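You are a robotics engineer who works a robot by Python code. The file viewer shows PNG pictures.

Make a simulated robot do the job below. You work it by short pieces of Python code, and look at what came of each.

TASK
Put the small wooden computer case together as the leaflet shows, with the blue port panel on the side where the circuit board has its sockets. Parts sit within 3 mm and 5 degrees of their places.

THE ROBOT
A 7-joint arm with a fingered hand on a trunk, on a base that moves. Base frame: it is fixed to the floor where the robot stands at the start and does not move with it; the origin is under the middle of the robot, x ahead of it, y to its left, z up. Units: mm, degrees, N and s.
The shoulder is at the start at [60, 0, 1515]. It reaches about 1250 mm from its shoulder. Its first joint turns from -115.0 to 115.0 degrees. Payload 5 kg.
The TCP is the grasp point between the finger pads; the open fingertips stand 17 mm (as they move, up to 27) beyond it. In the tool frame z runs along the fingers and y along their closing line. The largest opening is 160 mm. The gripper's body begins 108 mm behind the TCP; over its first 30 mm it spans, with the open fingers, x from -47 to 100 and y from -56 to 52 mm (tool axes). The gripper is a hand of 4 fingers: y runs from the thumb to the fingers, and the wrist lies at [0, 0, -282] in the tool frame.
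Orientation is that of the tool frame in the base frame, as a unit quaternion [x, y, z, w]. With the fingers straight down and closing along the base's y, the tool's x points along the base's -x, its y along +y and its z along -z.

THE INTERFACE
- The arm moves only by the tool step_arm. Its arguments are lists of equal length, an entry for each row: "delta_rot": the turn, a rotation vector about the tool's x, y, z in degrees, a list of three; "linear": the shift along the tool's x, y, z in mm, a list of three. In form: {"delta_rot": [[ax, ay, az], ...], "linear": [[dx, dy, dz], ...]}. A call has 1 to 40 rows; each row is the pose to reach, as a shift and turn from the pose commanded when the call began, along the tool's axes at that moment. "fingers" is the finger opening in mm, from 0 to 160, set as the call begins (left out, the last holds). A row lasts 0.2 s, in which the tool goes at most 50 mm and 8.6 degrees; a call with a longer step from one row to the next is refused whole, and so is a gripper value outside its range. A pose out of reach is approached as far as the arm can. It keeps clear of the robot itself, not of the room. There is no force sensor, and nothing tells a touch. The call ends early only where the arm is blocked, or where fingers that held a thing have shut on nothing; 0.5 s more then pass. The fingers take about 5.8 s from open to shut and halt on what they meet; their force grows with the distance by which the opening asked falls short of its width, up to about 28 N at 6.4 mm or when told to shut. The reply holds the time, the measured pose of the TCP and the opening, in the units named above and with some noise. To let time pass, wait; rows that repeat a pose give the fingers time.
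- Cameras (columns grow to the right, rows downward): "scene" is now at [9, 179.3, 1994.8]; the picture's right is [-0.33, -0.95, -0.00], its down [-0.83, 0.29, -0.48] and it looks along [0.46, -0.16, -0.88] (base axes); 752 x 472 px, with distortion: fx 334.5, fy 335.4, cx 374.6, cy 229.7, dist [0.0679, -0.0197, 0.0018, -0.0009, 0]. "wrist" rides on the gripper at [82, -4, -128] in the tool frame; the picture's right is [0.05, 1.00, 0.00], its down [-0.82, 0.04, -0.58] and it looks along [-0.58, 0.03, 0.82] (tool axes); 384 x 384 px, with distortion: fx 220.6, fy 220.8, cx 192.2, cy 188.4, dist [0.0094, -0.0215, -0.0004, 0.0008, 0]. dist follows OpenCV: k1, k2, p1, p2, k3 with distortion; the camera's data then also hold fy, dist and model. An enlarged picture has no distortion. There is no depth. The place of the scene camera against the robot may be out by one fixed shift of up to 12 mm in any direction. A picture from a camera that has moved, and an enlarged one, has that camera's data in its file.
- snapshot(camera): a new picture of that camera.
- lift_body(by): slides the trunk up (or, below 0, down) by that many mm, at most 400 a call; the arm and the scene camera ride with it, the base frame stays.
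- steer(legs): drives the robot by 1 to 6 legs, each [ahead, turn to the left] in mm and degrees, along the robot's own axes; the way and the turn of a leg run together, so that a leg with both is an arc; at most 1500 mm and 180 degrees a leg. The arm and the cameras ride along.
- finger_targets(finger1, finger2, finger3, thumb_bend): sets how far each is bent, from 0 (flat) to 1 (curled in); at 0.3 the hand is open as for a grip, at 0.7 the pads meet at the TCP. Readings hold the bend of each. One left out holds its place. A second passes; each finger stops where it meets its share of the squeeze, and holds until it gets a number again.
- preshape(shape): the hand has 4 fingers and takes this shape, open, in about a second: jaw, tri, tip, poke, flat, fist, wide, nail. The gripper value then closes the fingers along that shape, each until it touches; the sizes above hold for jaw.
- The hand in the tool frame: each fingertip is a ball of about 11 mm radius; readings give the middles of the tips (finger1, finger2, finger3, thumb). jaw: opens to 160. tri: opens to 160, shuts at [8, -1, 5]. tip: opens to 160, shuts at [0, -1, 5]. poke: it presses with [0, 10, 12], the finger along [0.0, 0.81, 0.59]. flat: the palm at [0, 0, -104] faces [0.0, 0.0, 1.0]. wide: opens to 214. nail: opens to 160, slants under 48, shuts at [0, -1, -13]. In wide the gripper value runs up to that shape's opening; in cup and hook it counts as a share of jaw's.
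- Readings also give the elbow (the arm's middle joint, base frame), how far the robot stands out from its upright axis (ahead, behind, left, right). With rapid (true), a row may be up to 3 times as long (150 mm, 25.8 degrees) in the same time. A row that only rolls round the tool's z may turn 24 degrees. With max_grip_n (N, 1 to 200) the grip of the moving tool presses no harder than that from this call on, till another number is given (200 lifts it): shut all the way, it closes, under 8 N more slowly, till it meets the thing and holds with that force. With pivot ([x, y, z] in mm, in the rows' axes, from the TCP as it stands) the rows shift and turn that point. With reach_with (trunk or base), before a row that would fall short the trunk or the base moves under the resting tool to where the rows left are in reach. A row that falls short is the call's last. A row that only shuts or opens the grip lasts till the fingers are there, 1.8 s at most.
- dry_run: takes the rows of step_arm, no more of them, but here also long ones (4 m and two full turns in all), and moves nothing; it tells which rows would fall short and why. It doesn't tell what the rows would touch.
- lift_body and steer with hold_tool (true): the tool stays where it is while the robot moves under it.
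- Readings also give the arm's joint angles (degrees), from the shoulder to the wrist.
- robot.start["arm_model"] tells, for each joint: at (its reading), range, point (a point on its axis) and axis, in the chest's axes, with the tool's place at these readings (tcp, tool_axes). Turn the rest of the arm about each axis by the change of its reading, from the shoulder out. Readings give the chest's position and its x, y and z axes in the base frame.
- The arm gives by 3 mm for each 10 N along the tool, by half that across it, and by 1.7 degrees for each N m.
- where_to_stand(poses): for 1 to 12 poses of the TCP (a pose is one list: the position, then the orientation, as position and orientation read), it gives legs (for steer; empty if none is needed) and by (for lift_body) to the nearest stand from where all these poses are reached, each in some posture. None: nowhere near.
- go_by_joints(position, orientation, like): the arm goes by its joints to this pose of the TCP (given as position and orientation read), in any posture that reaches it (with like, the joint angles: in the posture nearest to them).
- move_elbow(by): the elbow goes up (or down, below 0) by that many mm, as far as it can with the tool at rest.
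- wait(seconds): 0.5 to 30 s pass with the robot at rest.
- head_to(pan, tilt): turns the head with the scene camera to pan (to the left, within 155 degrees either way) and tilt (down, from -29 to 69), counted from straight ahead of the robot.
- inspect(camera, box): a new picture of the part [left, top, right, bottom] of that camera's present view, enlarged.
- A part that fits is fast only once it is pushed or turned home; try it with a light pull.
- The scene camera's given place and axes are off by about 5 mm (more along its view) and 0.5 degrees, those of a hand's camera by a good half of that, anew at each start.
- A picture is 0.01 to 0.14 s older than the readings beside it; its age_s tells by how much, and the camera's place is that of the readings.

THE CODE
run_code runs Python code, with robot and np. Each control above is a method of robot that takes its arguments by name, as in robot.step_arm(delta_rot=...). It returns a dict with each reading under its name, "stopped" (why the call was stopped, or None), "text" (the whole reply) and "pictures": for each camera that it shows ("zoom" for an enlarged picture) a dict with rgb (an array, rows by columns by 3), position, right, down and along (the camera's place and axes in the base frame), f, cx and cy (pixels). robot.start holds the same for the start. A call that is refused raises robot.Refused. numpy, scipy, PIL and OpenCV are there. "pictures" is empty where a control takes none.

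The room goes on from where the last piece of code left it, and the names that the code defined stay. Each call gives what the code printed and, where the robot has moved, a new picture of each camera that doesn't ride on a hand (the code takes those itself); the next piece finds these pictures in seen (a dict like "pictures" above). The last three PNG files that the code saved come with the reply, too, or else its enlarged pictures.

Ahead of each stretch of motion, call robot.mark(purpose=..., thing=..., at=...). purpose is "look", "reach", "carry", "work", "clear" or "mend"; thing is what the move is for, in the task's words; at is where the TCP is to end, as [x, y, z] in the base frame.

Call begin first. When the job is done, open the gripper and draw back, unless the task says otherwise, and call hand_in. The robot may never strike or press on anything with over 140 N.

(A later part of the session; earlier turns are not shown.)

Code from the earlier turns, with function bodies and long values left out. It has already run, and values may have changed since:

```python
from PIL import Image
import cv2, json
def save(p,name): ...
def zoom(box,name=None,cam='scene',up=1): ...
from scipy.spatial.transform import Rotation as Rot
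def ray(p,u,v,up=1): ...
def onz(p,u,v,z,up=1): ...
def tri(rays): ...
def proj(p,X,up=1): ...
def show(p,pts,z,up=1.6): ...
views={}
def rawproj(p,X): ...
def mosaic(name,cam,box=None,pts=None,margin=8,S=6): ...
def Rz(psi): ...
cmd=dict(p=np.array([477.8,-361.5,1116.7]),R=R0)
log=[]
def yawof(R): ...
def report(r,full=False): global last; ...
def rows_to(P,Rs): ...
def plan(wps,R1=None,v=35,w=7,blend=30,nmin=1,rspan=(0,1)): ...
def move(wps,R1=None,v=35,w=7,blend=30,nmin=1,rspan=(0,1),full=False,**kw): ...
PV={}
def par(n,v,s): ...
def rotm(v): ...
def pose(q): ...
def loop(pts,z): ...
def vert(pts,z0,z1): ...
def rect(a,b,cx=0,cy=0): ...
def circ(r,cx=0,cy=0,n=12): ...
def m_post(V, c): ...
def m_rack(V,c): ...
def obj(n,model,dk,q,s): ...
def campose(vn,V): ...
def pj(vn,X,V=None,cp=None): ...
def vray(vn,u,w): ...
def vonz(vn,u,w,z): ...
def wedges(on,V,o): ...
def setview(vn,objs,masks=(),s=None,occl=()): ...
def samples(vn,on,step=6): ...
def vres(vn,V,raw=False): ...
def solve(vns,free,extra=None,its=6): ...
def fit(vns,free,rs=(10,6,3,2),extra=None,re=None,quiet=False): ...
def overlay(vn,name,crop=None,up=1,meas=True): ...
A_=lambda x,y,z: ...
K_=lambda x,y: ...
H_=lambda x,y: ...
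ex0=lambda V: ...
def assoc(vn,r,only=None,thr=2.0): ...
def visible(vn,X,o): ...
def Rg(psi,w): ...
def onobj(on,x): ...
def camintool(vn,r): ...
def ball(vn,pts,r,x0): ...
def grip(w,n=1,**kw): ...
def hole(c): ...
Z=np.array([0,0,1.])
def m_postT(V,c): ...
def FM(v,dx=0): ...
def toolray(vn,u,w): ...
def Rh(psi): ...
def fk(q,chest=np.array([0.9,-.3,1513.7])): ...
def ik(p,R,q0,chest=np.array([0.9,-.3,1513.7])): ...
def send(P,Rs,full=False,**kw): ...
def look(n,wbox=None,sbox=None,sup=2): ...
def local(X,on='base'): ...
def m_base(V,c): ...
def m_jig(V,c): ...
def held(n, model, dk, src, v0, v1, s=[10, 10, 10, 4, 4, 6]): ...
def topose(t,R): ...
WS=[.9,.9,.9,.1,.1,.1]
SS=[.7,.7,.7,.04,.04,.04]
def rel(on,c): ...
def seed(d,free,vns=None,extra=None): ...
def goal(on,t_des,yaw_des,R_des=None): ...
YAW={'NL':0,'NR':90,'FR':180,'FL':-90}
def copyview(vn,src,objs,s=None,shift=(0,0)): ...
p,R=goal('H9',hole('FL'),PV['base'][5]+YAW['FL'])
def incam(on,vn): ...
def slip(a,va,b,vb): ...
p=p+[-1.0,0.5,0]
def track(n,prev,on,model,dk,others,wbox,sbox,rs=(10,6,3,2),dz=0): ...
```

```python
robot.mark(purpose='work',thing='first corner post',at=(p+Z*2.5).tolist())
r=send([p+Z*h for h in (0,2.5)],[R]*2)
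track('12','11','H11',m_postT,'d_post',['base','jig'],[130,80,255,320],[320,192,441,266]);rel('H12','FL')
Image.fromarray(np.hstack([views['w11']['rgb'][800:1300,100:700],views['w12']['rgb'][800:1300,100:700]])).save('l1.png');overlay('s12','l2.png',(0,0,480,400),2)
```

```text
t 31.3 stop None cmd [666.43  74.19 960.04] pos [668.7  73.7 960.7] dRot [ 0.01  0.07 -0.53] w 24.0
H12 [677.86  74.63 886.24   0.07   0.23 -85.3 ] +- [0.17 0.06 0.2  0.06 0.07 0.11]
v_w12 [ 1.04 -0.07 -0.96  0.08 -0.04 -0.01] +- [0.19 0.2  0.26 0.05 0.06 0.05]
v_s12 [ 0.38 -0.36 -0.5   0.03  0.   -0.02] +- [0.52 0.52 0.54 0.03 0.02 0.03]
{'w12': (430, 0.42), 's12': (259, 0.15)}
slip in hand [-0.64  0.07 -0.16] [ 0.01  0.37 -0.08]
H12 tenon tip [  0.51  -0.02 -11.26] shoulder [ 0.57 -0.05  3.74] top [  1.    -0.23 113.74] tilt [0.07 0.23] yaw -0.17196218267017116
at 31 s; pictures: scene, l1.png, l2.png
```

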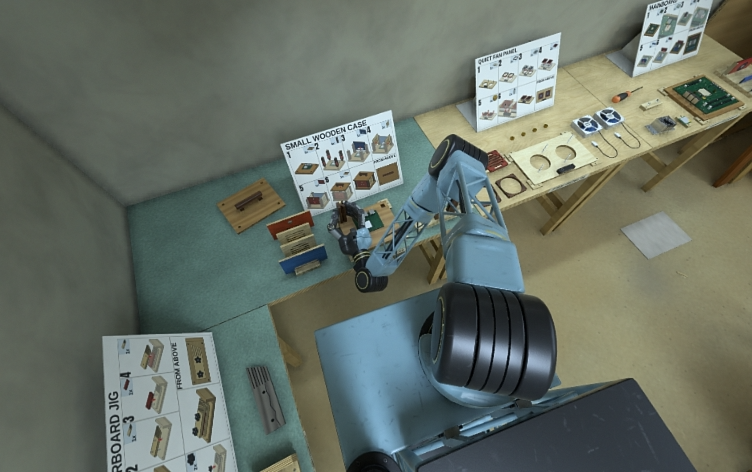

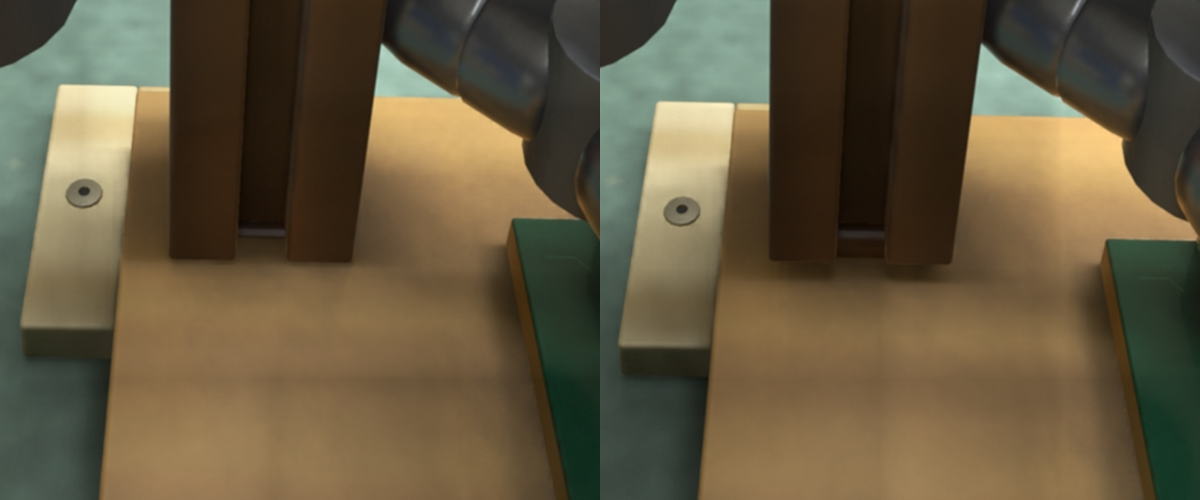

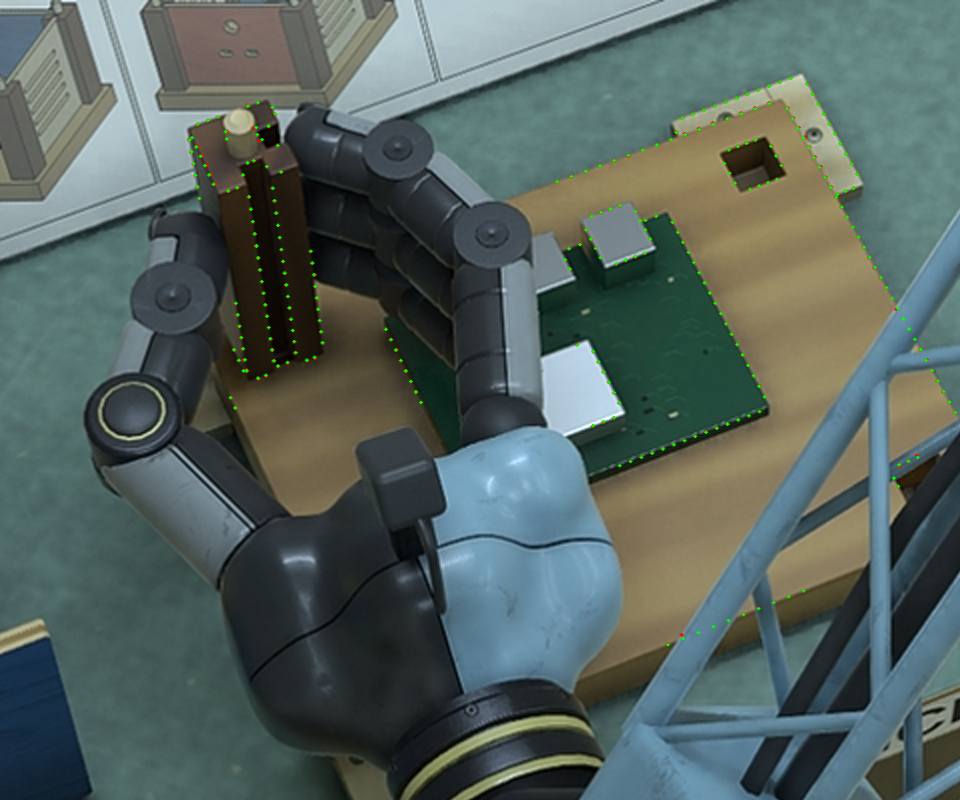

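```python
p=cmd['p']-Z*3.74+[-0.5,0.1,0]
robot.mark(purpose='work',thing='first corner post',at=p.tolist())
r=send([p+Z*h for h in (2,0,-2,-4,-5.5,-5.5)],[R]*6,max_grip_n=20,full=True)
track('13','12','H12',m_postT,'d_post',['base','jig'],[130,80,255,320],[320,192,441,266],rs=(16,10,6,3,2));rel('H13','FL')
Image.fromarray(np.hstack([views['w12']['rgb'][100:1300,100:700],views['w13']['rgb'][100:1300,100:700]])).save('l1.png');overlay('s13','l2.png',(0,0,480,400),2)
```

```text
t 32.7 stop None cmd [665.93  74.29 950.8 ] pos [665.8  74.3 951.9] dRot [ 0.03 -0.25 -0.53] w 23.1
 tips [[30.0, 21.3, 5.9], [0.8, 20.3, 5.2], [-30.5, 21.9, 5.6], [0.0, -21.3, 3.6]] bend [0.65, 0.65, 0.65, 0.65] 
 J [28.3, 108.0, 24.0, 105.1, -37.4, -103.6, 51.3] elbow [478.3, -205.1, 1322.4] chest [0.3, -0.4, 1515.2]
H13 [676.58  75.63 876.51   0.55   1.6  -83.11] +- [0.48 0.06 0.2  0.06 0.27 0.17]
v_w13 [ 1.95 -0.44 -1.82  0.31 -0.17 -0.01] +- [0.24 0.24 0.26 0.06 0.07 0.06]
v_s13 [-0.12  0.21  0.22 -0.03  0.    0.03] +- [0.52 0.53 0.56 0.03 0.02 0.03]
{'w13': (342, 0.65), 's13': (260, 0.15)}
slip in hand [-0.83  0.67 -0.02] [0.21 1.66 2.19]
H13 tenon tip [ -1.03   1.24 -20.98] shoulder [-0.62  1.06 -5.99] top [  2.34  -0.27 103.96] tilt [0.55 1.6 ] yaw 2.0102808873867275
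at 33 s; pictures: scene, l1.png, l2.png
```

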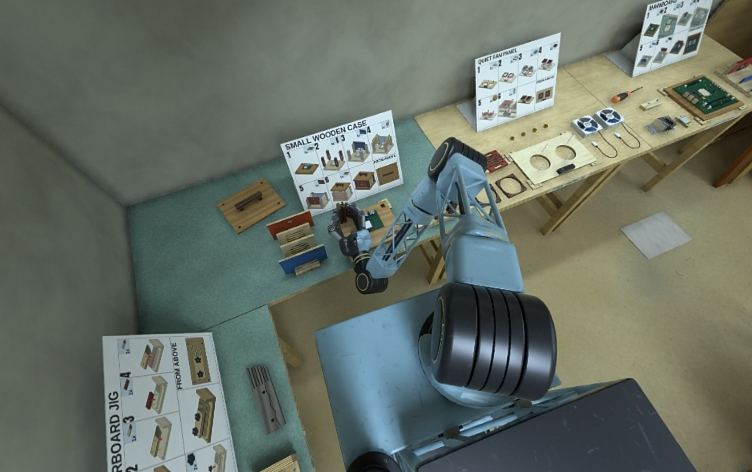

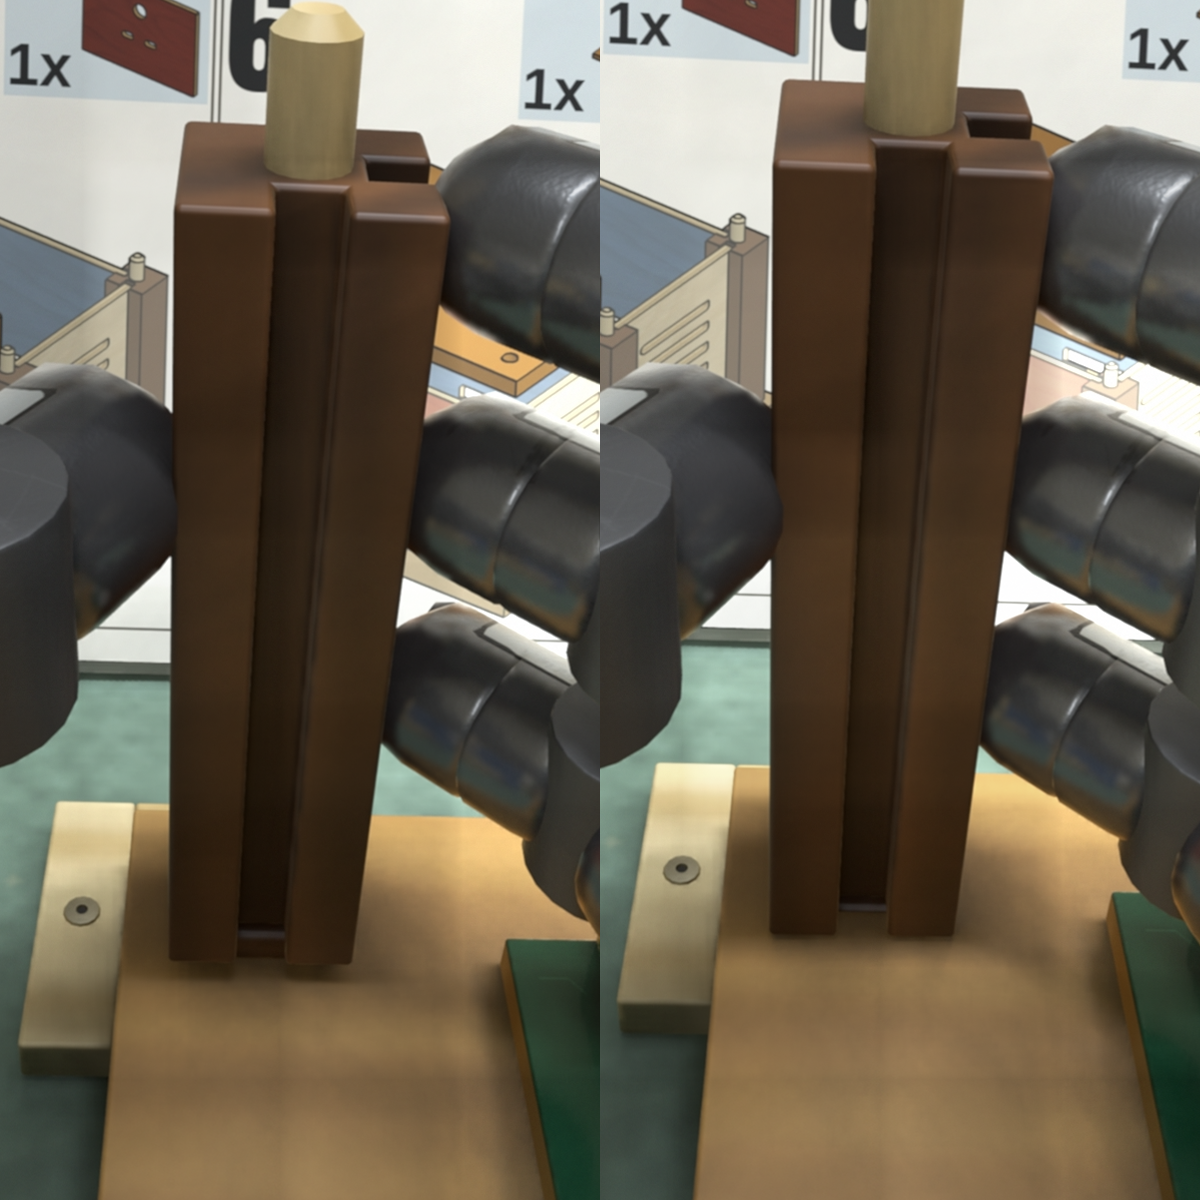

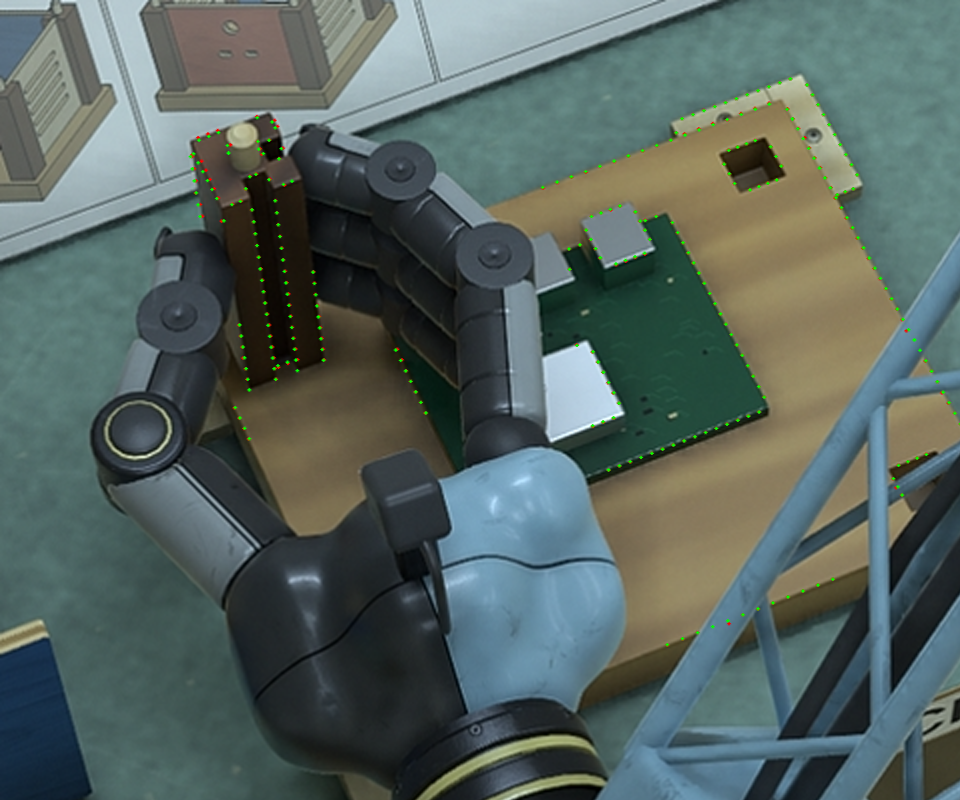

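```python
p=cmd['p'].copy()
robot.mark(purpose='work',thing='first corner post',at=(p+Z*3).tolist())
r=send([p+Z*h for h in (1.5,3)],[R]*2)
look('14',[130,80,255,320],[320,192,441,266])
copyview('w14','w12',['base','jig','H14']);PV['v_w14'][:]=PV['v_w12'];copyview('s14','s13',['base','jig','H14'])
obj('H14',m_postT,'d_post',[677.6,74.8,884,0,0,-85.2],[10,10,10,4,4,6])
fit(['w14','s14'],['H14','v_w14','v_s14'],(14,10,6,3,2));rel('H14','FL')
Image.fromarray(np.hstack([views['w13']['rgb'][800:1300,100:700],views['w14']['rgb'][800:1300,100:700]])).save('l1.png');overlay('s14','l2.png',(0,0,480,400),2)
```

```text
t 33.3 stop None cmd [665.93  74.29 953.8 ] pos [665.9  74.5 953.8] dRot [ 0.02 -0.01 -0.53] w 22.5
H14 [677.41  75.39 881.9    0.27   0.01 -84.41] +- [0.19 0.08 0.18 0.06 0.08 0.13]
v_w14 [ 2.23 -0.09 -3.    0.21 -0.25  0.01] +- [0.21 0.21 0.24 0.05 0.06 0.06]
v_s14 [ 0.    0.02  0.26 -0.01  0.01  0.01] +- [0.52 0.53 0.54 0.03 0.02 0.03]
{'w14': (434, 0.58), 's14': (264, 0.16)}
H14 tenon tip [  0.19   0.82 -15.59] shoulder [ 0.19  0.75 -0.59] top [  0.17   0.23 109.41] tilt [0.27 0.01] yaw 0.7107862317659368
at 33 s; pictures: scene, l1.png, l2.png
```

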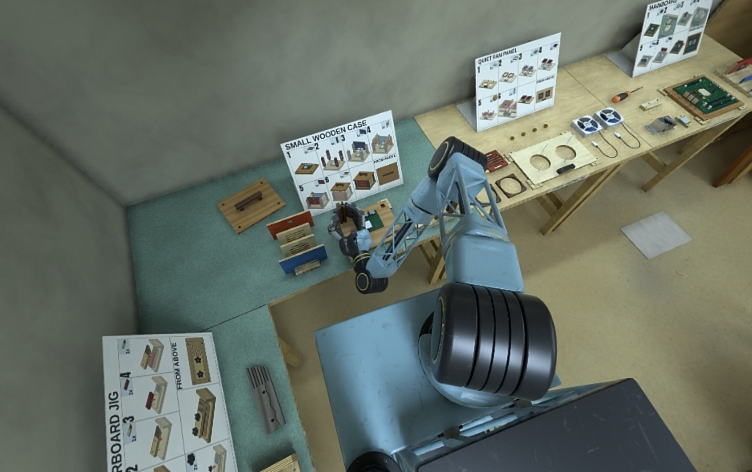

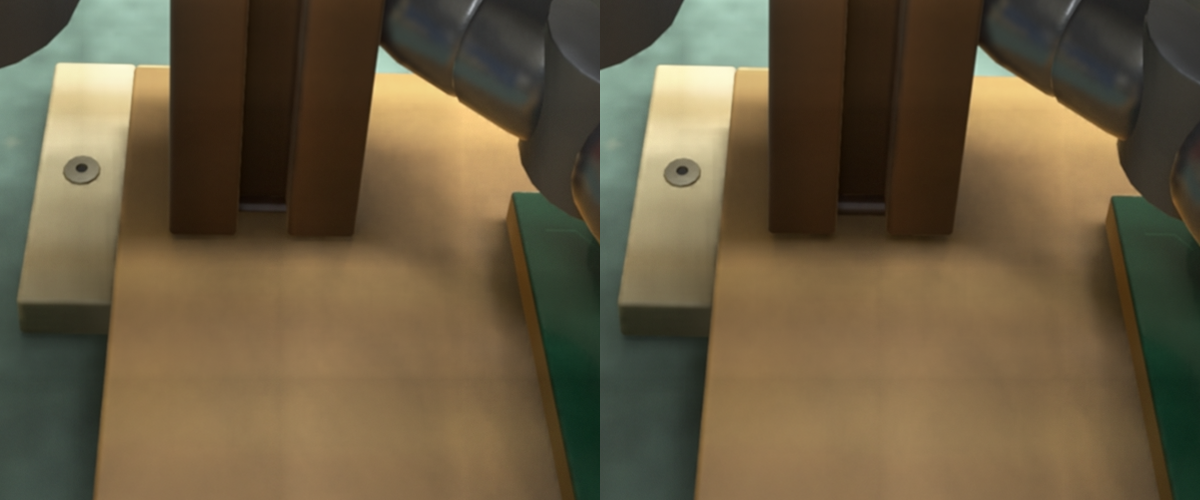

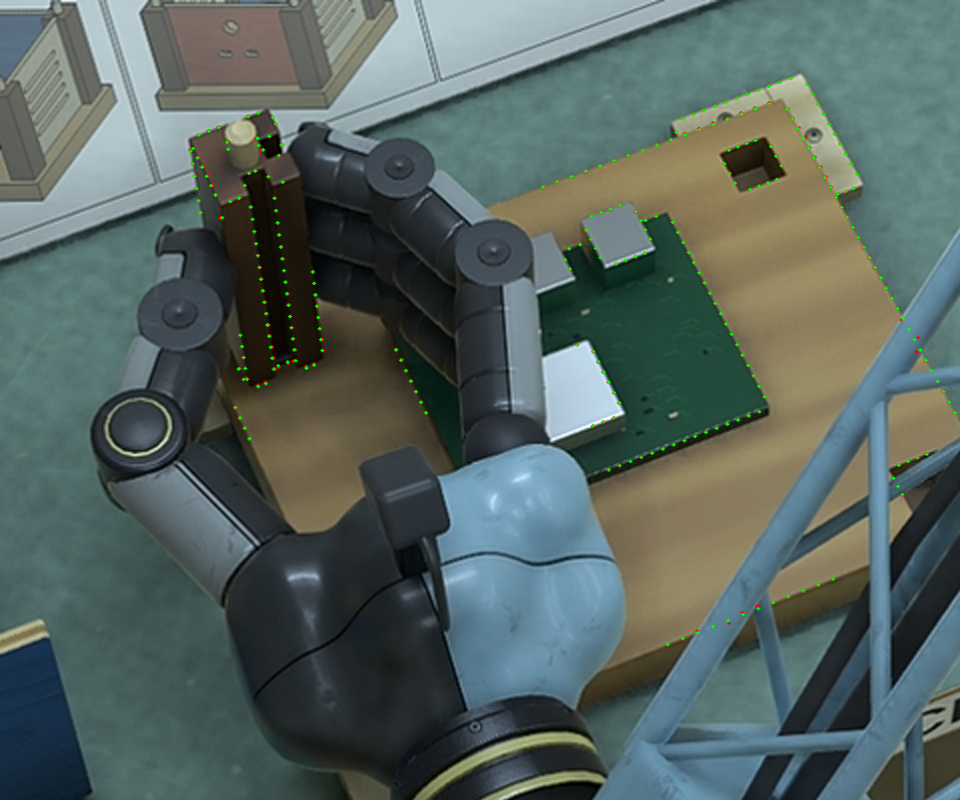

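```python
def handpts(w):
    S=[];h=w/2
    def chain(x,pts,r):
        for a,b in zip(pts,pts[1:]):
            for t in np.linspace(0,1,4): S.append([x,a[0]*(1-t)+b[0]*t,a[1]*(1-t)+b[1]*t,r])
    for x in(-30,0,30): chain(x,[(h+11,6),(h+32,-9),(h*.8+50,-42),(35,-104)],11.5)
    chain(0,[(-h-13,4),(-h-28,-18),(-h*.8-52,-50),(-35,-104)],14)
    for x in(-25,25):
        for y in(-28,28): S.append([x,y,-135,30])
    S+=[[88,-4,-135,18],[-55,0,-145,16],[0,0,-200,36],[0,0,-282,55]]
    return np.array(S)
def leafdist(X):
    a=local(X);n=np.array([-np.cos(np.radians(22)),0,np.sin(np.radians(22))]);d=(a-[143,0,-22])@n
    return np.hypot(np.hypot(d,np.maximum(np.abs(a[:,1]+13)-205,0)),np.maximum(a[:,2]-272,0))
BOX={}  # name: (centre, half sizes, yaw)
def setpost(n,xy): BOX[n]=(np.r_[xy[:2],882.5+55],np.array([13,13,55]),4.9);BOX[n+'d']=(np.r_[xy[:2],882.5+118],np.array([4.5,4.5,9]),4.9)
def delpost(n): BOX.pop(n);BOX.pop(n+'d')
def clearance(P,Rs,w,extra=None,skip=()):
    S=handpts(w)
    if extra is not None: S=np.vstack([S,extra])
    P=[cmd['p']]+list(P);Rs=[cmd['R']]+list(Rs);out={}
    Xs=[p+R.apply(S[:,:3]) for p,R in zip(P,Rs)]
    for i in range(len(P)-1):
        for t in(.33,.66,1):
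            X=Xs[i]*(1-t)+Xs[i+1]*t;D={'leaflet':leafdist(X),'table':X[:,2]-861}
            for n,(c,h,y) in BOX.items():
                if n not in skip: D[n]=np.linalg.norm(np.maximum(np.abs((X-c)@rotm([0,0,y]))-h,0),axis=1)
            for n,d in D.items():
                m=float((d-S[:,3]).min())
                if m<out.get(n,(1e9,))[0]: out[n]=(round(m,1),i)
    return {k:v for k,v in out.items() if v[0]<40}
setpost('FL',hole('FL'))
for n in('P2','P3','P4'): setpost(n,PV[n])
SG=80
def postgrasp(n,psi=-85.0): R=Rg(psi,26);return onobj(n,[0,0,SG])-R.apply([0,0,5]),R
p=cmd['p'].copy();R=cmd['R']
robot.mark(purpose='clear',thing='first corner post',at=(p+R.apply([45,0,-55])).tolist())
r=send([p-Z*1.0],[R]);r=grip(44)
g,R1=postgrasp('P2');p=cmd['p'].copy()
P,Rs=plan([p+R.apply([45,0,-55]),[595,-60,1075],g+Z*110,g],R1,v=30,w=7.5,blend=45,rspan=(.1,.76))
print(len(P),clearance(P,Rs,44));print(robot.dry_run(**rows_to(P,Rs))['text'])
```

```text
t 34.0 stop None cmd [665.93  74.29 952.8 ] pos [666.7  73.3 953.5] dRot [ 0.02 -0.09 -0.36] w 22.5
t 35.4 stop None cmd [665.93  74.29 952.8 ] pos [667.   73.1 953.9] dRot [ 0.02 -0.01 -0.53] w 43.2
 tips [[29.4, 33.6, 5.8], [0.7, 32.0, 5.9], [-29.8, 33.4, 6.0], [-0.6, -35.1, 4.8]] bend [0.59, 0.59, 0.59, 0.59] 
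 J [28.3, 107.8, 24.1, 105.3, -37.1, -103.4, 51.2] elbow [476.7, -202.4, 1324.0] chest [0.2, -0.4, 1515.4]
27 {'table': (22.4, 0), 'FL': (7.8, 1), 'FLd': (17.4, 0), 'P2': (8.0, 24), 'P2d': (16.5, 23), 'P3': (14.7, 24), 'P3d': (26.7, 23)}
every row is in reach
fingertips at the last pose, as now bent (base frame): [[606.0, -243.0, 964.0], [608.0, -273.0, 964.0], [611.0, -303.0, 964.0], [541.0, -278.0, 964.0]]
at 35 s; pictures: scene
```

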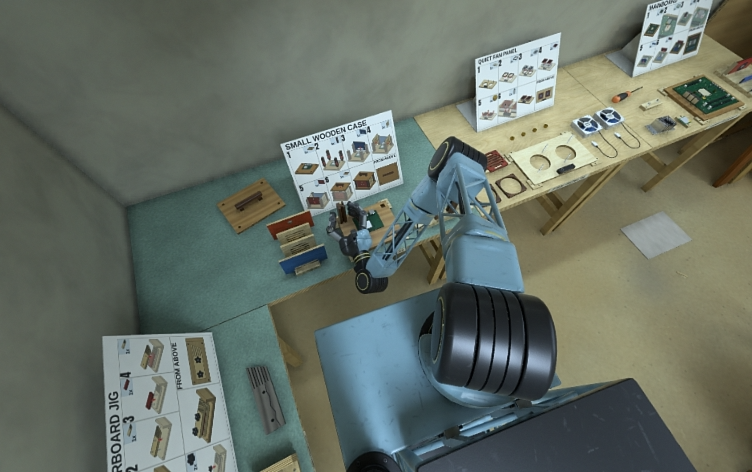

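```python
robot.mark(purpose='reach',thing='second corner post',at=g.tolist())
r=send(P,Rs,full=True)
look('15',[130,60,255,260],[322,185,443,262])
setview('w15',['rack','P2'],[FM(views['w15'],-25)[0],[(580,330),(749,300),(749,1200),(520,1000),(540,800)]],s=WS)
fit(['w15'],['v_w15'],(14,10,6,3,2));overlay('w15','l1.png')
# camera in the tool frame, averaged over the readings
def camtool(pairs):
    T=[];Q=[]
    for vn,r in pairs:
        o,A=campose(vn,PV);R=Rot.from_quat(r['orientation']);T.append(R.inv().apply(o-r['position']));Q.append(R.inv()*Rot.from_matrix(A))
    print(np.array(T));return np.mean(T,0),Rot.concatenate(Q).mean().as_matrix()
CT,CA=camtool([('w0',robot.start),('w1',log[1][2]),('w2',log[2][2])]+[(v,views[v]['read']) for v in('w5','w8','w9','w10','w15')])
def toolpose(vn):
    o,A=campose(vn,PV);R=A@CA.T;return o-R@CT,R
def intool(X,vn): t,R=toolpose(vn);return (X-t)@R
print(CT,intool(onobj('P2',[0,0,SG]),'w15'),'P1 was',intool(onobj('P1',[0,0,94]),'w2'))
print([intool(onobj('H',[0,0,s]),'w8') for s in(44,74,104)])
```

```text
t 41.3 stop None cmd [ 576.63 -275.51  967.73] pos [ 575.9 -277.6  969. ] dRot [-0.02  0.1  -0.13] w 43.7
 tips [[29.4, 33.6, 5.8], [0.7, 32.0, 5.9], [-29.8, 33.4, 6.0], [-0.6, -35.1, 4.8]] bend [0.59, 0.59, 0.59, 0.59] 
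 J [17.4, 64.6, -13.3, 108.2, -114.0, -14.3, 87.0] elbow [503.7, -148.8, 1686.9] chest [-0.8, 0.9, 1514.2]
v_w15 [ 0.36  0.38 -0.07 -0.08  0.02 -0.01] +- [0.06 0.08 0.08 0.02 0.02 0.03]
{'w15': (305, 0.49)}
[[  81.7    -5.58 -122.29]
 [  80.14   -5.51 -122.09]
 [  79.46   -5.07 -122.24]
 [  81.36   -4.37 -120.87]
 [  81.96   -5.35 -122.16]
 [  80.96   -5.32 -120.61]
 [  80.62   -5.45 -121.74]
 [  82.09   -5.82 -121.82]]
[  81.04   -5.31 -121.73] [1.05 1.36 6.46] P1 was [-0.18 -0.66  3.96]
[array([-30.51,  -0.5 ,  10.15]), array([-0.51, -0.49, 10.07]), array([29.49, -0.49, 10.  ])]
at 41 s; pictures: scene, l2.png, l1.png
```

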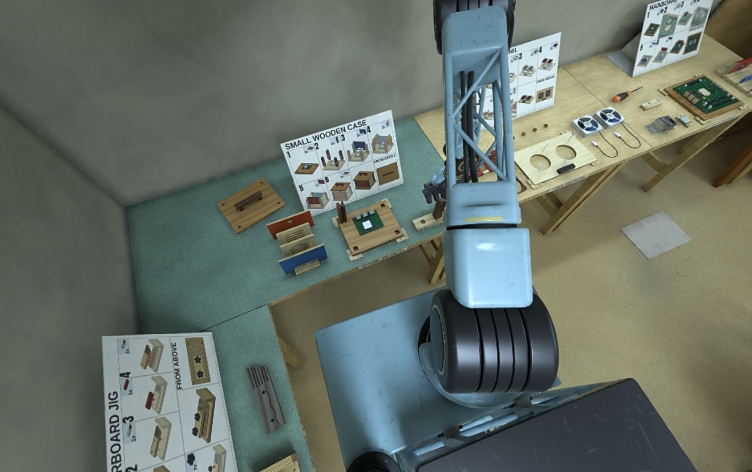

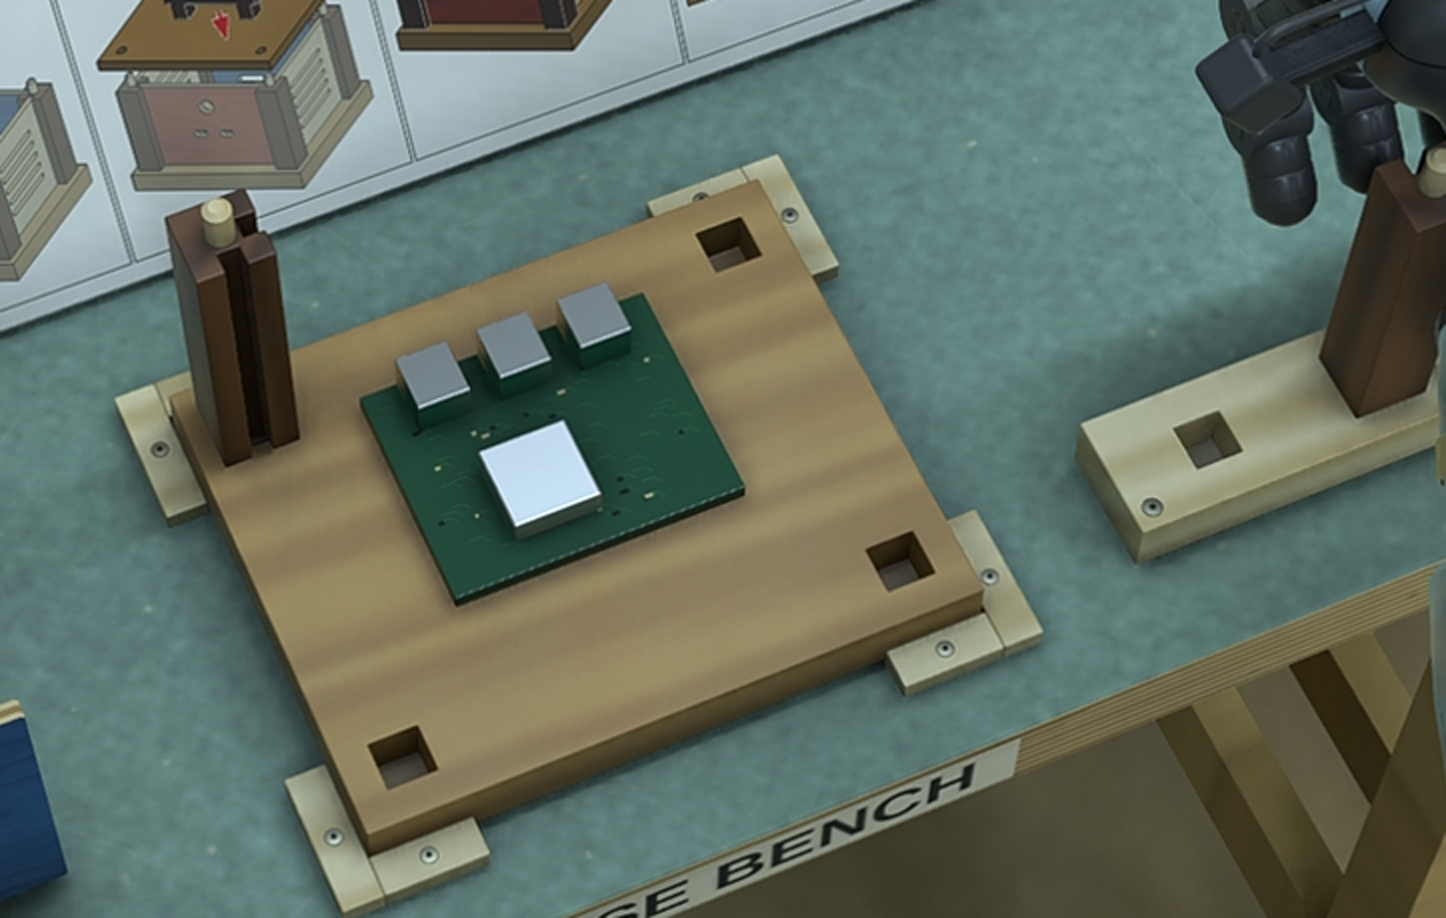

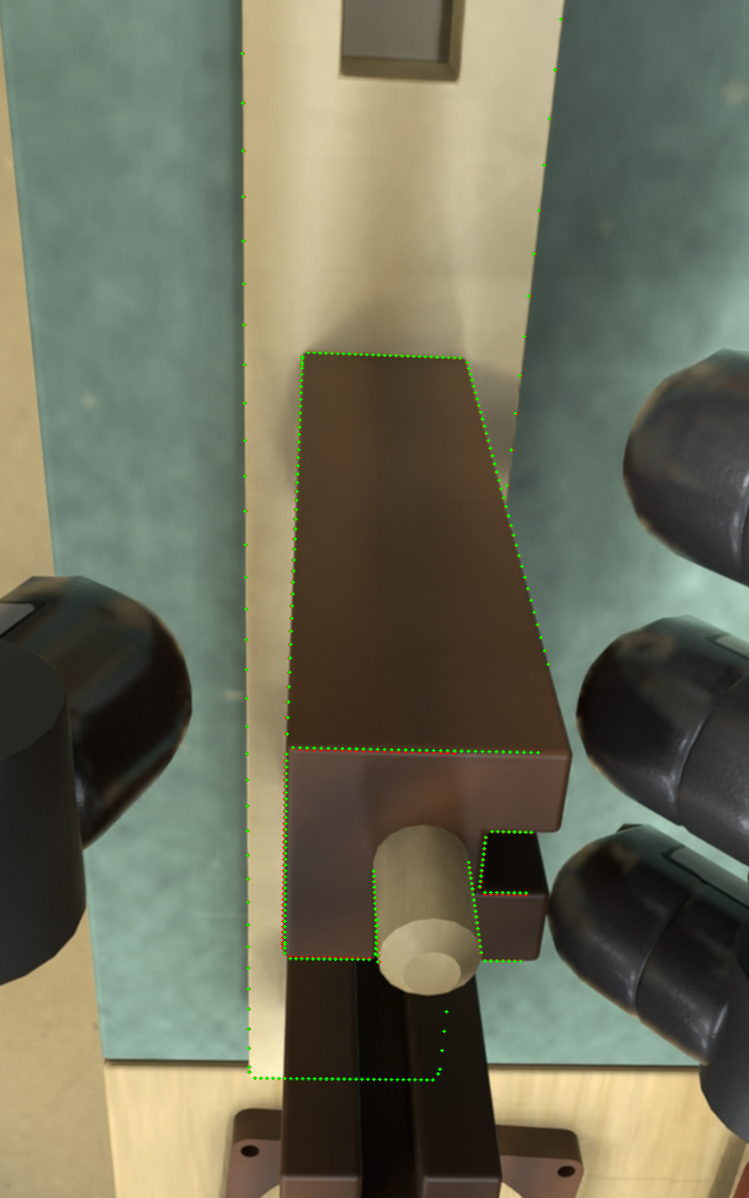

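```python
def centre(X,vn,want=(-0.2,-0.5)):
    e=intool(X,vn);d=cmd['R'].apply([e[0]-want[0],e[1]-want[1],0]);d[2]=0;print('in tool',e,'shift',d);return cmd['p']+d
p=centre(onobj('P2',[0,0,SG]),'w15');R=cmd['R']
r=send([p]*6,[R]*6,fingers=21,max_grip_n=12,full=True)
look('16',[130,60,255,260])
robot.mark(purpose='carry',thing='second corner post',at=(hole('NL')+Z*86).tolist())
r=send([p+Z*h for h in(2,6,10)],[R]*3,full=True)
look('17',[130,60,255,260])
Image.fromarray(np.hstack([views['w16']['rgb'],views['w17']['rgb']])).save('l1.png')
```

```text
in tool [1.05 1.36 6.46] shift [1.75 1.41 0.  ]
t 43.1 stop None cmd [ 578.38 -274.1   967.73] pos [ 577.2 -274.3  968. ] dRot [-0.02  0.1  -0.06] w 22.6
 tips [[30.0, 16.8, 3.9], [0.3, 23.0, 5.8], [-29.7, 16.7, 3.9], [0.3, -19.8, 3.0]] bend [0.67, 0.64, 0.68, 0.65] 
 J [17.2, 64.7, -13.3, 107.9, -114.0, -14.4, 87.1] elbow [503.8, -150.0, 1690.3] chest [-0.6, 0.9, 1514.2]
t 44.2 stop None cmd [ 578.38 -274.1   977.73] pos [ 577.5 -274.2  978. ] dRot [-0.02  0.1  -0.13] w 21.8
 tips [[30.1, 20.2, 5.6], [-0.3, 21.9, 7.0], [-29.9, 19.6, 6.6], [-0.1, -24.4, 4.5]] bend [0.65, 0.64, 0.65, 0.65] 
 J [16.4, 63.7, -14.3, 108.7, -114.2, -15.2, 87.6] elbow [503.5, -142.8, 1701.6] chest [-0.6, 0.8, 1514.2]
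at 44 s; pictures: scene, l1.png
```

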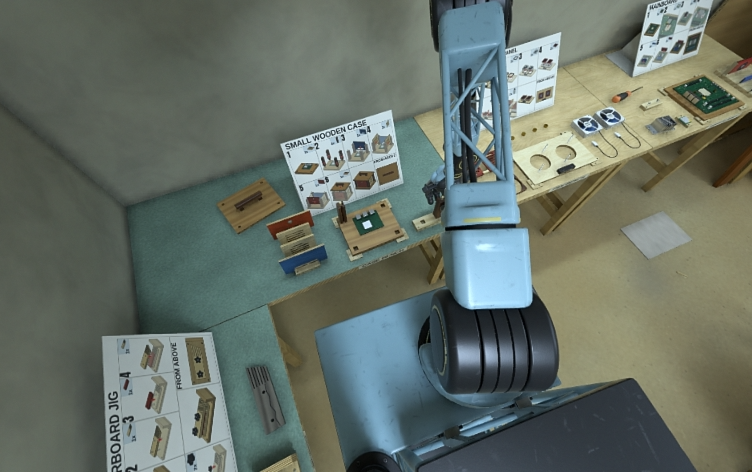

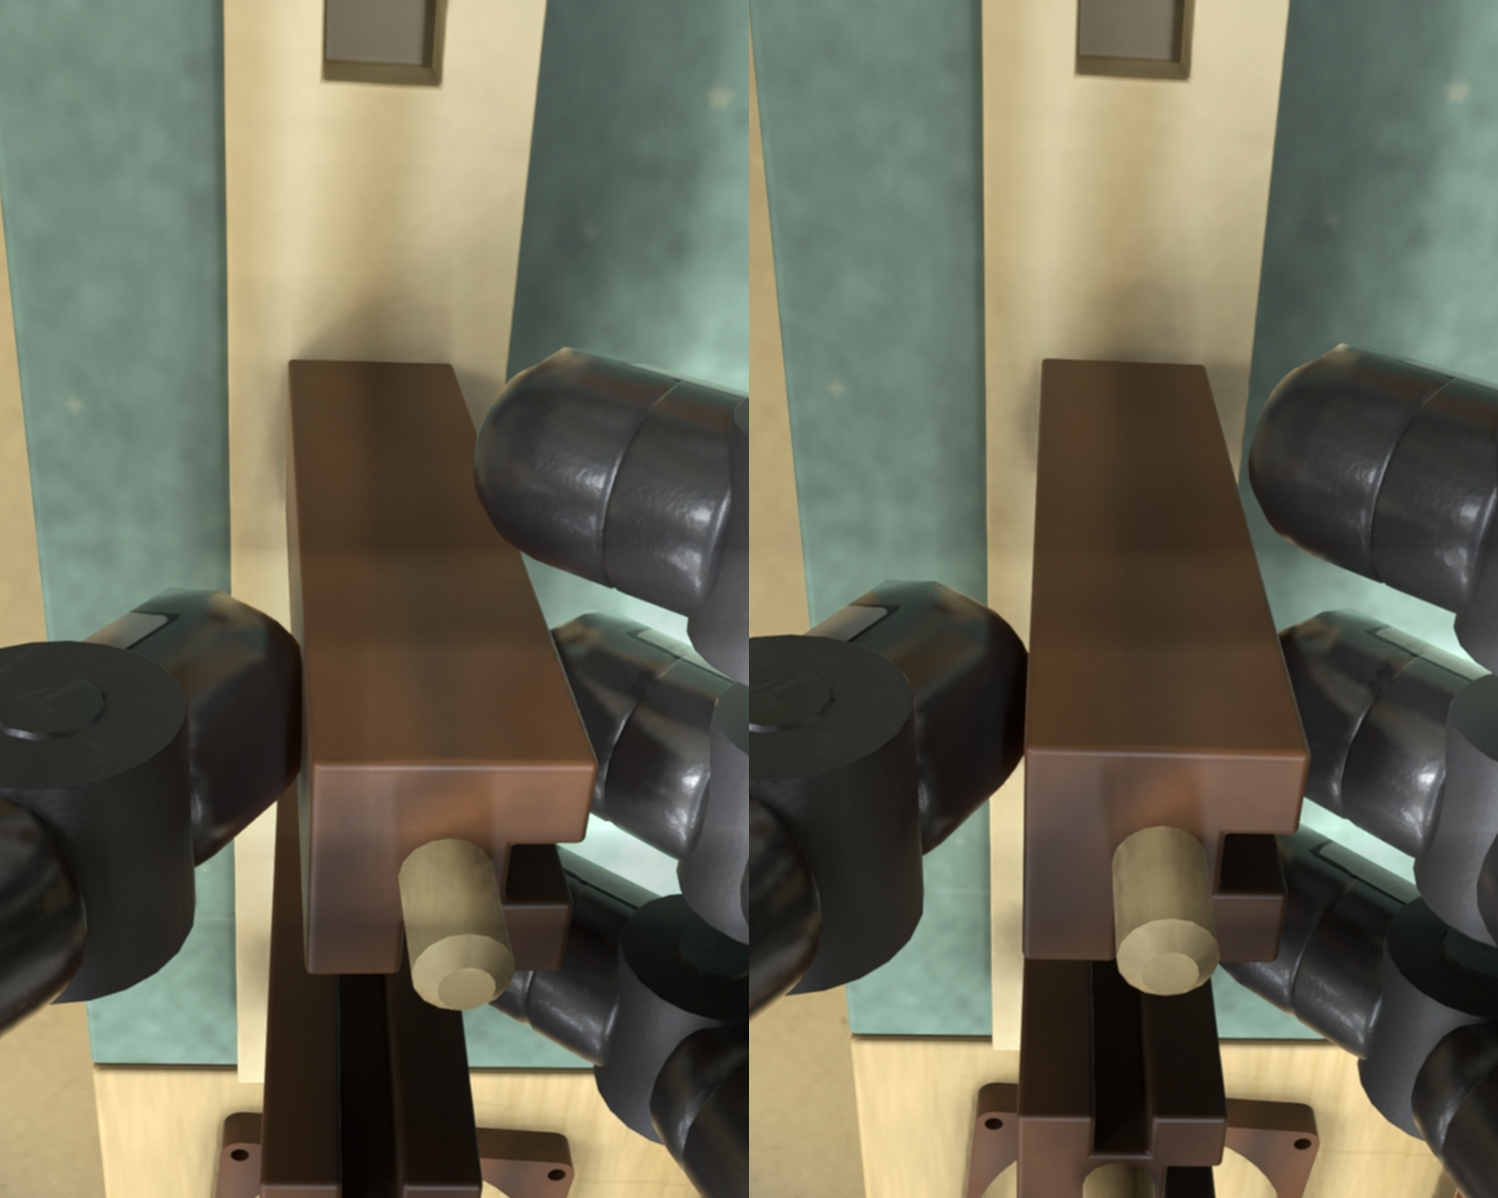

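```python
def JM(v):
    o=np.array([v['cx']-views['w17']['cx'],v['cy']-views['w17']['cy']])
    return [np.array(pg)+o for pg in ([(-900,800),(-200,640),(130,572),(200,575),(290,640),(290,760),(180,880),(170,960),(60,1010),(-900,1500)],[(492,450),(520,370),(590,335),(1000,380),(1649,600),(1649,1500),(700,1300),(470,990),(565,840),(570,740),(520,650),(560,590),(500,520)])]
setview('w17',['rack','P3','H17'],JM(views['w17']),s=WS);PV['v_w17'][:]=PV['v_w15']
held('H17',m_post,'d_post','P2','w15','w17');PV['H17'][0]-=1.3
fit(['w17'],['v_w17','H17'],(14,10,6,3,2))
p=cmd['p'].copy()
r=send([p+Z*h for h in(3,8,14,18)],[R]*4,full=True)
track('18','17','H17',m_post,'d_post',['rack','P3'],[130,60,255,260],None)
overlay('w18','l1.png')
```

```text
v_w17 [-0.14  0.44 -1.24 -0.05  0.07 -0.07] +- [0.14 0.23 0.17 0.03 0.03 0.03]
H17 [ 576.99 -275.55  891.8    -0.37    0.26    4.59] +- [0.07 0.22 0.23 0.05 0.04 0.14]
{'w17': (414, 0.36)}
t 45.4 stop None cmd [ 578.38 -274.1   995.73] pos [ 578.4 -274.4  996.6] dRot [-0.02  0.1  -0.06] w 21.8
 tips [[30.5, 21.1, 5.4], [-0.3, 21.9, 7.0], [-30.1, 21.5, 6.6], [0.2, -22.9, 4.0]] bend [0.65, 0.64, 0.65, 0.65] 
 J [15.5, 61.8, -15.3, 109.8, -115.9, -16.2, 89.5] elbow [498.5, -132.7, 1711.9] chest [-0.6, 1.1, 1514.3]
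H18 [ 578.75 -274.6   909.17   -0.38   -0.29    3.94] +- [0.07 0.19 0.21 0.06 0.04 0.13]
v_w18 [-0.06  1.01 -1.17 -0.05 -0.09  0.02] +- [0.13 0.19 0.17 0.03 0.02 0.03]
{'w18': (443, 0.49)}
slip in hand [ 0.58 -0.1  -0.41] [-0.01 -0.55 -0.68]
at 45 s; pictures: scene, l1.png
```

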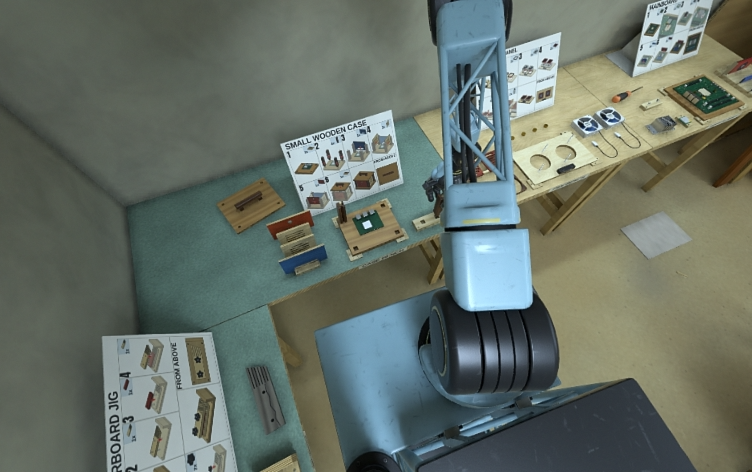

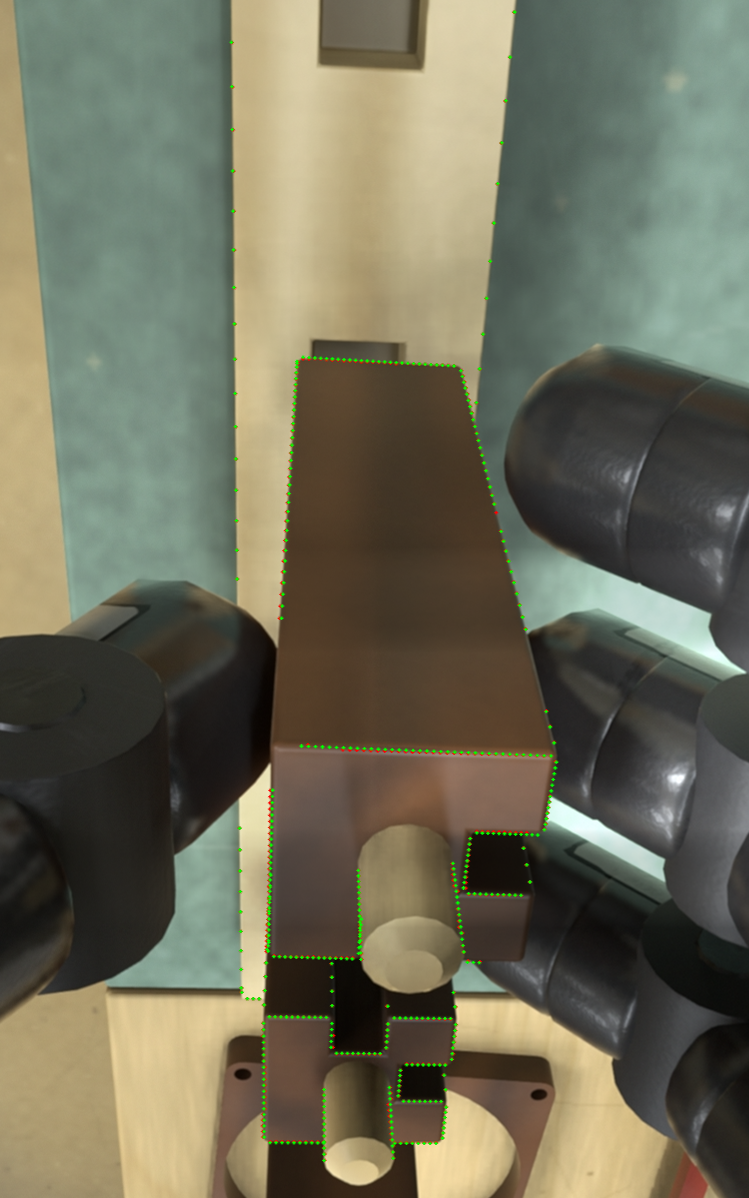

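```python
tgt,R=goal('H18',hole('NL'),PV['base'][5]);p=cmd['p'].copy();d=tgt+Z*30-p;print(tgt)
robot.mark(purpose='carry',thing='second corner post',at=tgt.tolist())
r=move([p+d*60/np.linalg.norm(d)],v=22,full=True)
track('19','18','H18',m_post,'d_post',['rack','P3'],[130,60,255,260],None)
overlay('w19','l1.png')
```

```text
[547.71  63.48 969.05]
t 46.7 stop None cmd [ 572.95 -214.35  996.31] pos [ 573.6 -214.9  998.4] dRot [-0.02  0.1  -0.13] w 20.6
 tips [[29.3, 20.1, 6.0], [-0.3, 21.9, 7.0], [-30.1, 21.5, 6.6], [0.2, -22.9, 4.0]] bend [0.65, 0.64, 0.65, 0.65] 
 J [14.0, 60.1, -10.5, 114.1, -112.6, -10.8, 89.1] elbow [497.6, -116.5, 1727.9] chest [-0.7, 0.8, 1514.7]
H19 [ 573.34 -214.94  912.06   -0.37    0.45    4.99] +- [0.07 0.09 0.31 0.08 0.05 0.13]
v_w19 [ 0.03  0.25 -0.01  0.03  0.05 -0.12] +- [0.2  0.22 0.36 0.06 0.04 0.03]
{'w19': (443, 0.24)}
slip in hand [-0.69  0.11  0.29] [-0.01  0.7   1.07]
at 47 s; pictures: scene, l1.png
```

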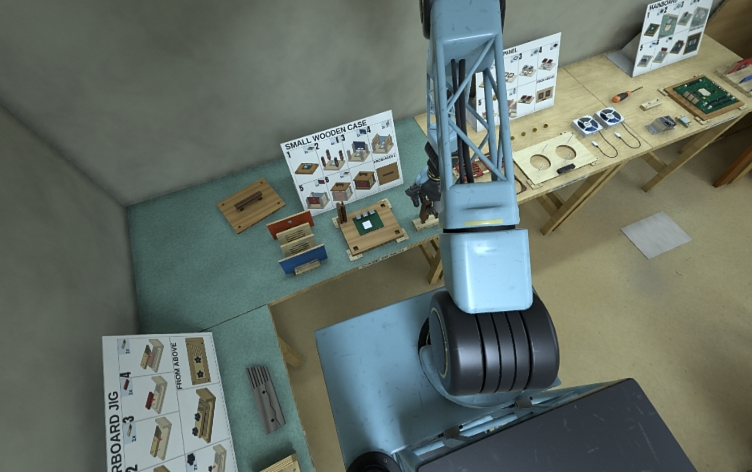

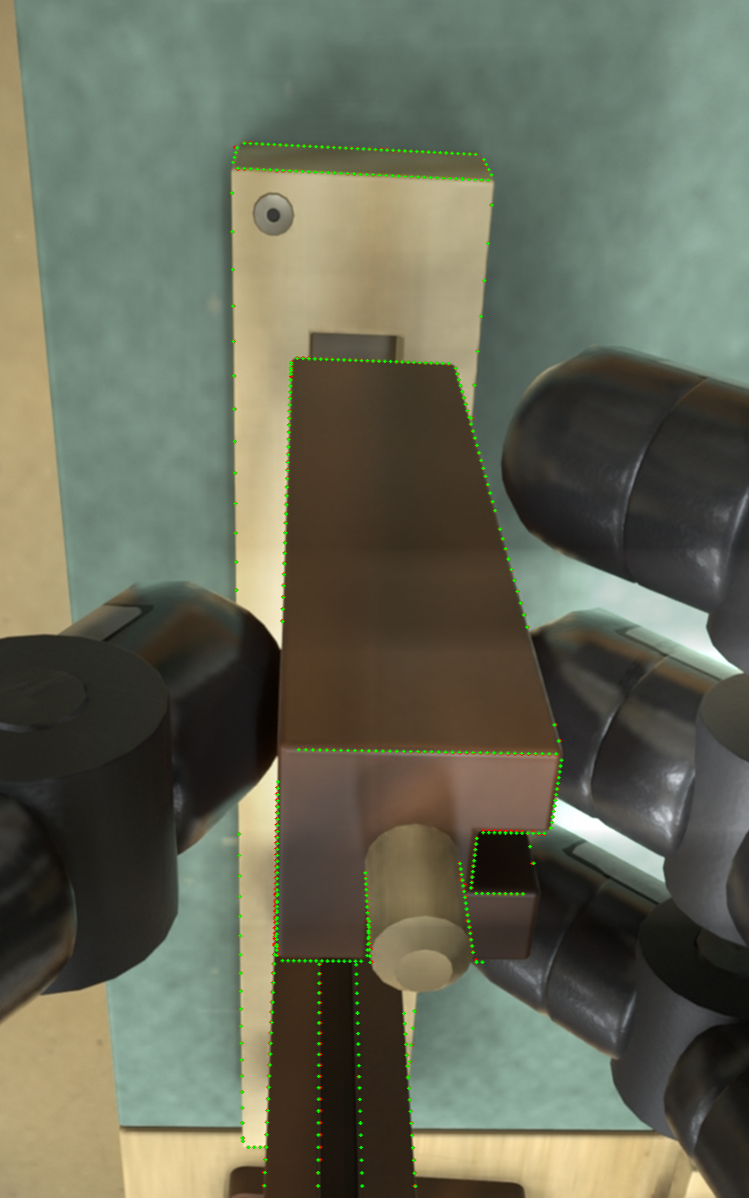

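```python
tgt,R=goal('H19',hole('NL'),PV['base'][5]);print(tgt)
r=move([tgt+Z*30+[2,-25,0],tgt+Z*22],R,v=28,full=True)
look('20',[120,60,290,260],[322,192,443,266])
setview('w20',['base','jig','H20'],JM(views['w20']),s=WS)
held('H20',m_postT,'d_post','H19','w19','w20')
def handmask(vn,w,p=None,R=None):
    S=handpts(w);X=(cmd['p'] if p is None else p)+(R or cmd['R']).apply(S[:,:3]);u,z=pj(vn,X);m=views[vn]['mask'].astype(np.uint8)
    for q,zz,rr in zip(u,z,S[:,3]): cv2.circle(m,(int(q[0]),int(q[1])),int((rr+2)*views[vn]['f']/zz),0,-1)
    views[vn]['mask']=m>0
obj('FL',m_post,'d_post',np.r_[hole('FL'),0,0,-85],[2,2,.2,1,1,3])
setview('s20',['base','jig','H20','FL'],s=SS);handmask('s20',24)
fit(['w20','s20'],['H20','v_w20','v_s20','FL'],(12,8,5,3,2));rel('H20','NL');slip('H19','w19','H20','w20')
overlay('w20','l1.png');overlay('s20','l2.png',None,2)
```

```text
[546.58  63.61 966.75]
t 49.9 stop None cmd [546.58  63.61 988.75] pos [545.9  64.9 989.7] dRot [-0.22  0.4   0.06] w 20.5
 tips [[30.0, 20.8, 6.4], [-0.1, 22.3, 7.3], [-30.1, 21.5, 6.6], [0.0, -23.8, 5.2]] bend [0.65, 0.64, 0.65, 0.65] 
 J [12.3, 62.5, 20.9, 122.8, -108.3, 18.9, 101.3] elbow [511.1, -81.0, 1711.9] chest [-0.1, -0.2, 1515.4]
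H20 [547.58  65.55 902.36  -0.04  -0.53   3.87] +- [0.09 0.08 0.22 0.06 0.08 0.1 ]
v_w20 [ 0.96  2.04  0.4  -0.03  0.05 -0.03] +- [0.3  0.15 0.26 0.05 0.07 0.02]
v_s20 [ 0.1  -0.15  0.01  0.01  0.01  0.  ] +- [0.48 0.51 0.5  0.02 0.02 0.02]
FL [677.29  74.63 882.5    0.     0.   -85.  ] +- [2.  2.  0.2 1.  1.  3. ]
{'w20': (508, 0.33), 's20': (316, 0.13)}
H20 tenon tip [0.26 1.97 4.87] shoulder [ 0.12  1.99 19.87] top [ -0.9    2.13 129.86] tilt [-0.04 -0.53] yaw -1.0045852468515548
slip in hand [ 1.04  0.1  -0.73] [ 0.1  -0.79 -1.15]
at 50 s; pictures: scene, l1.png, l2.png
```

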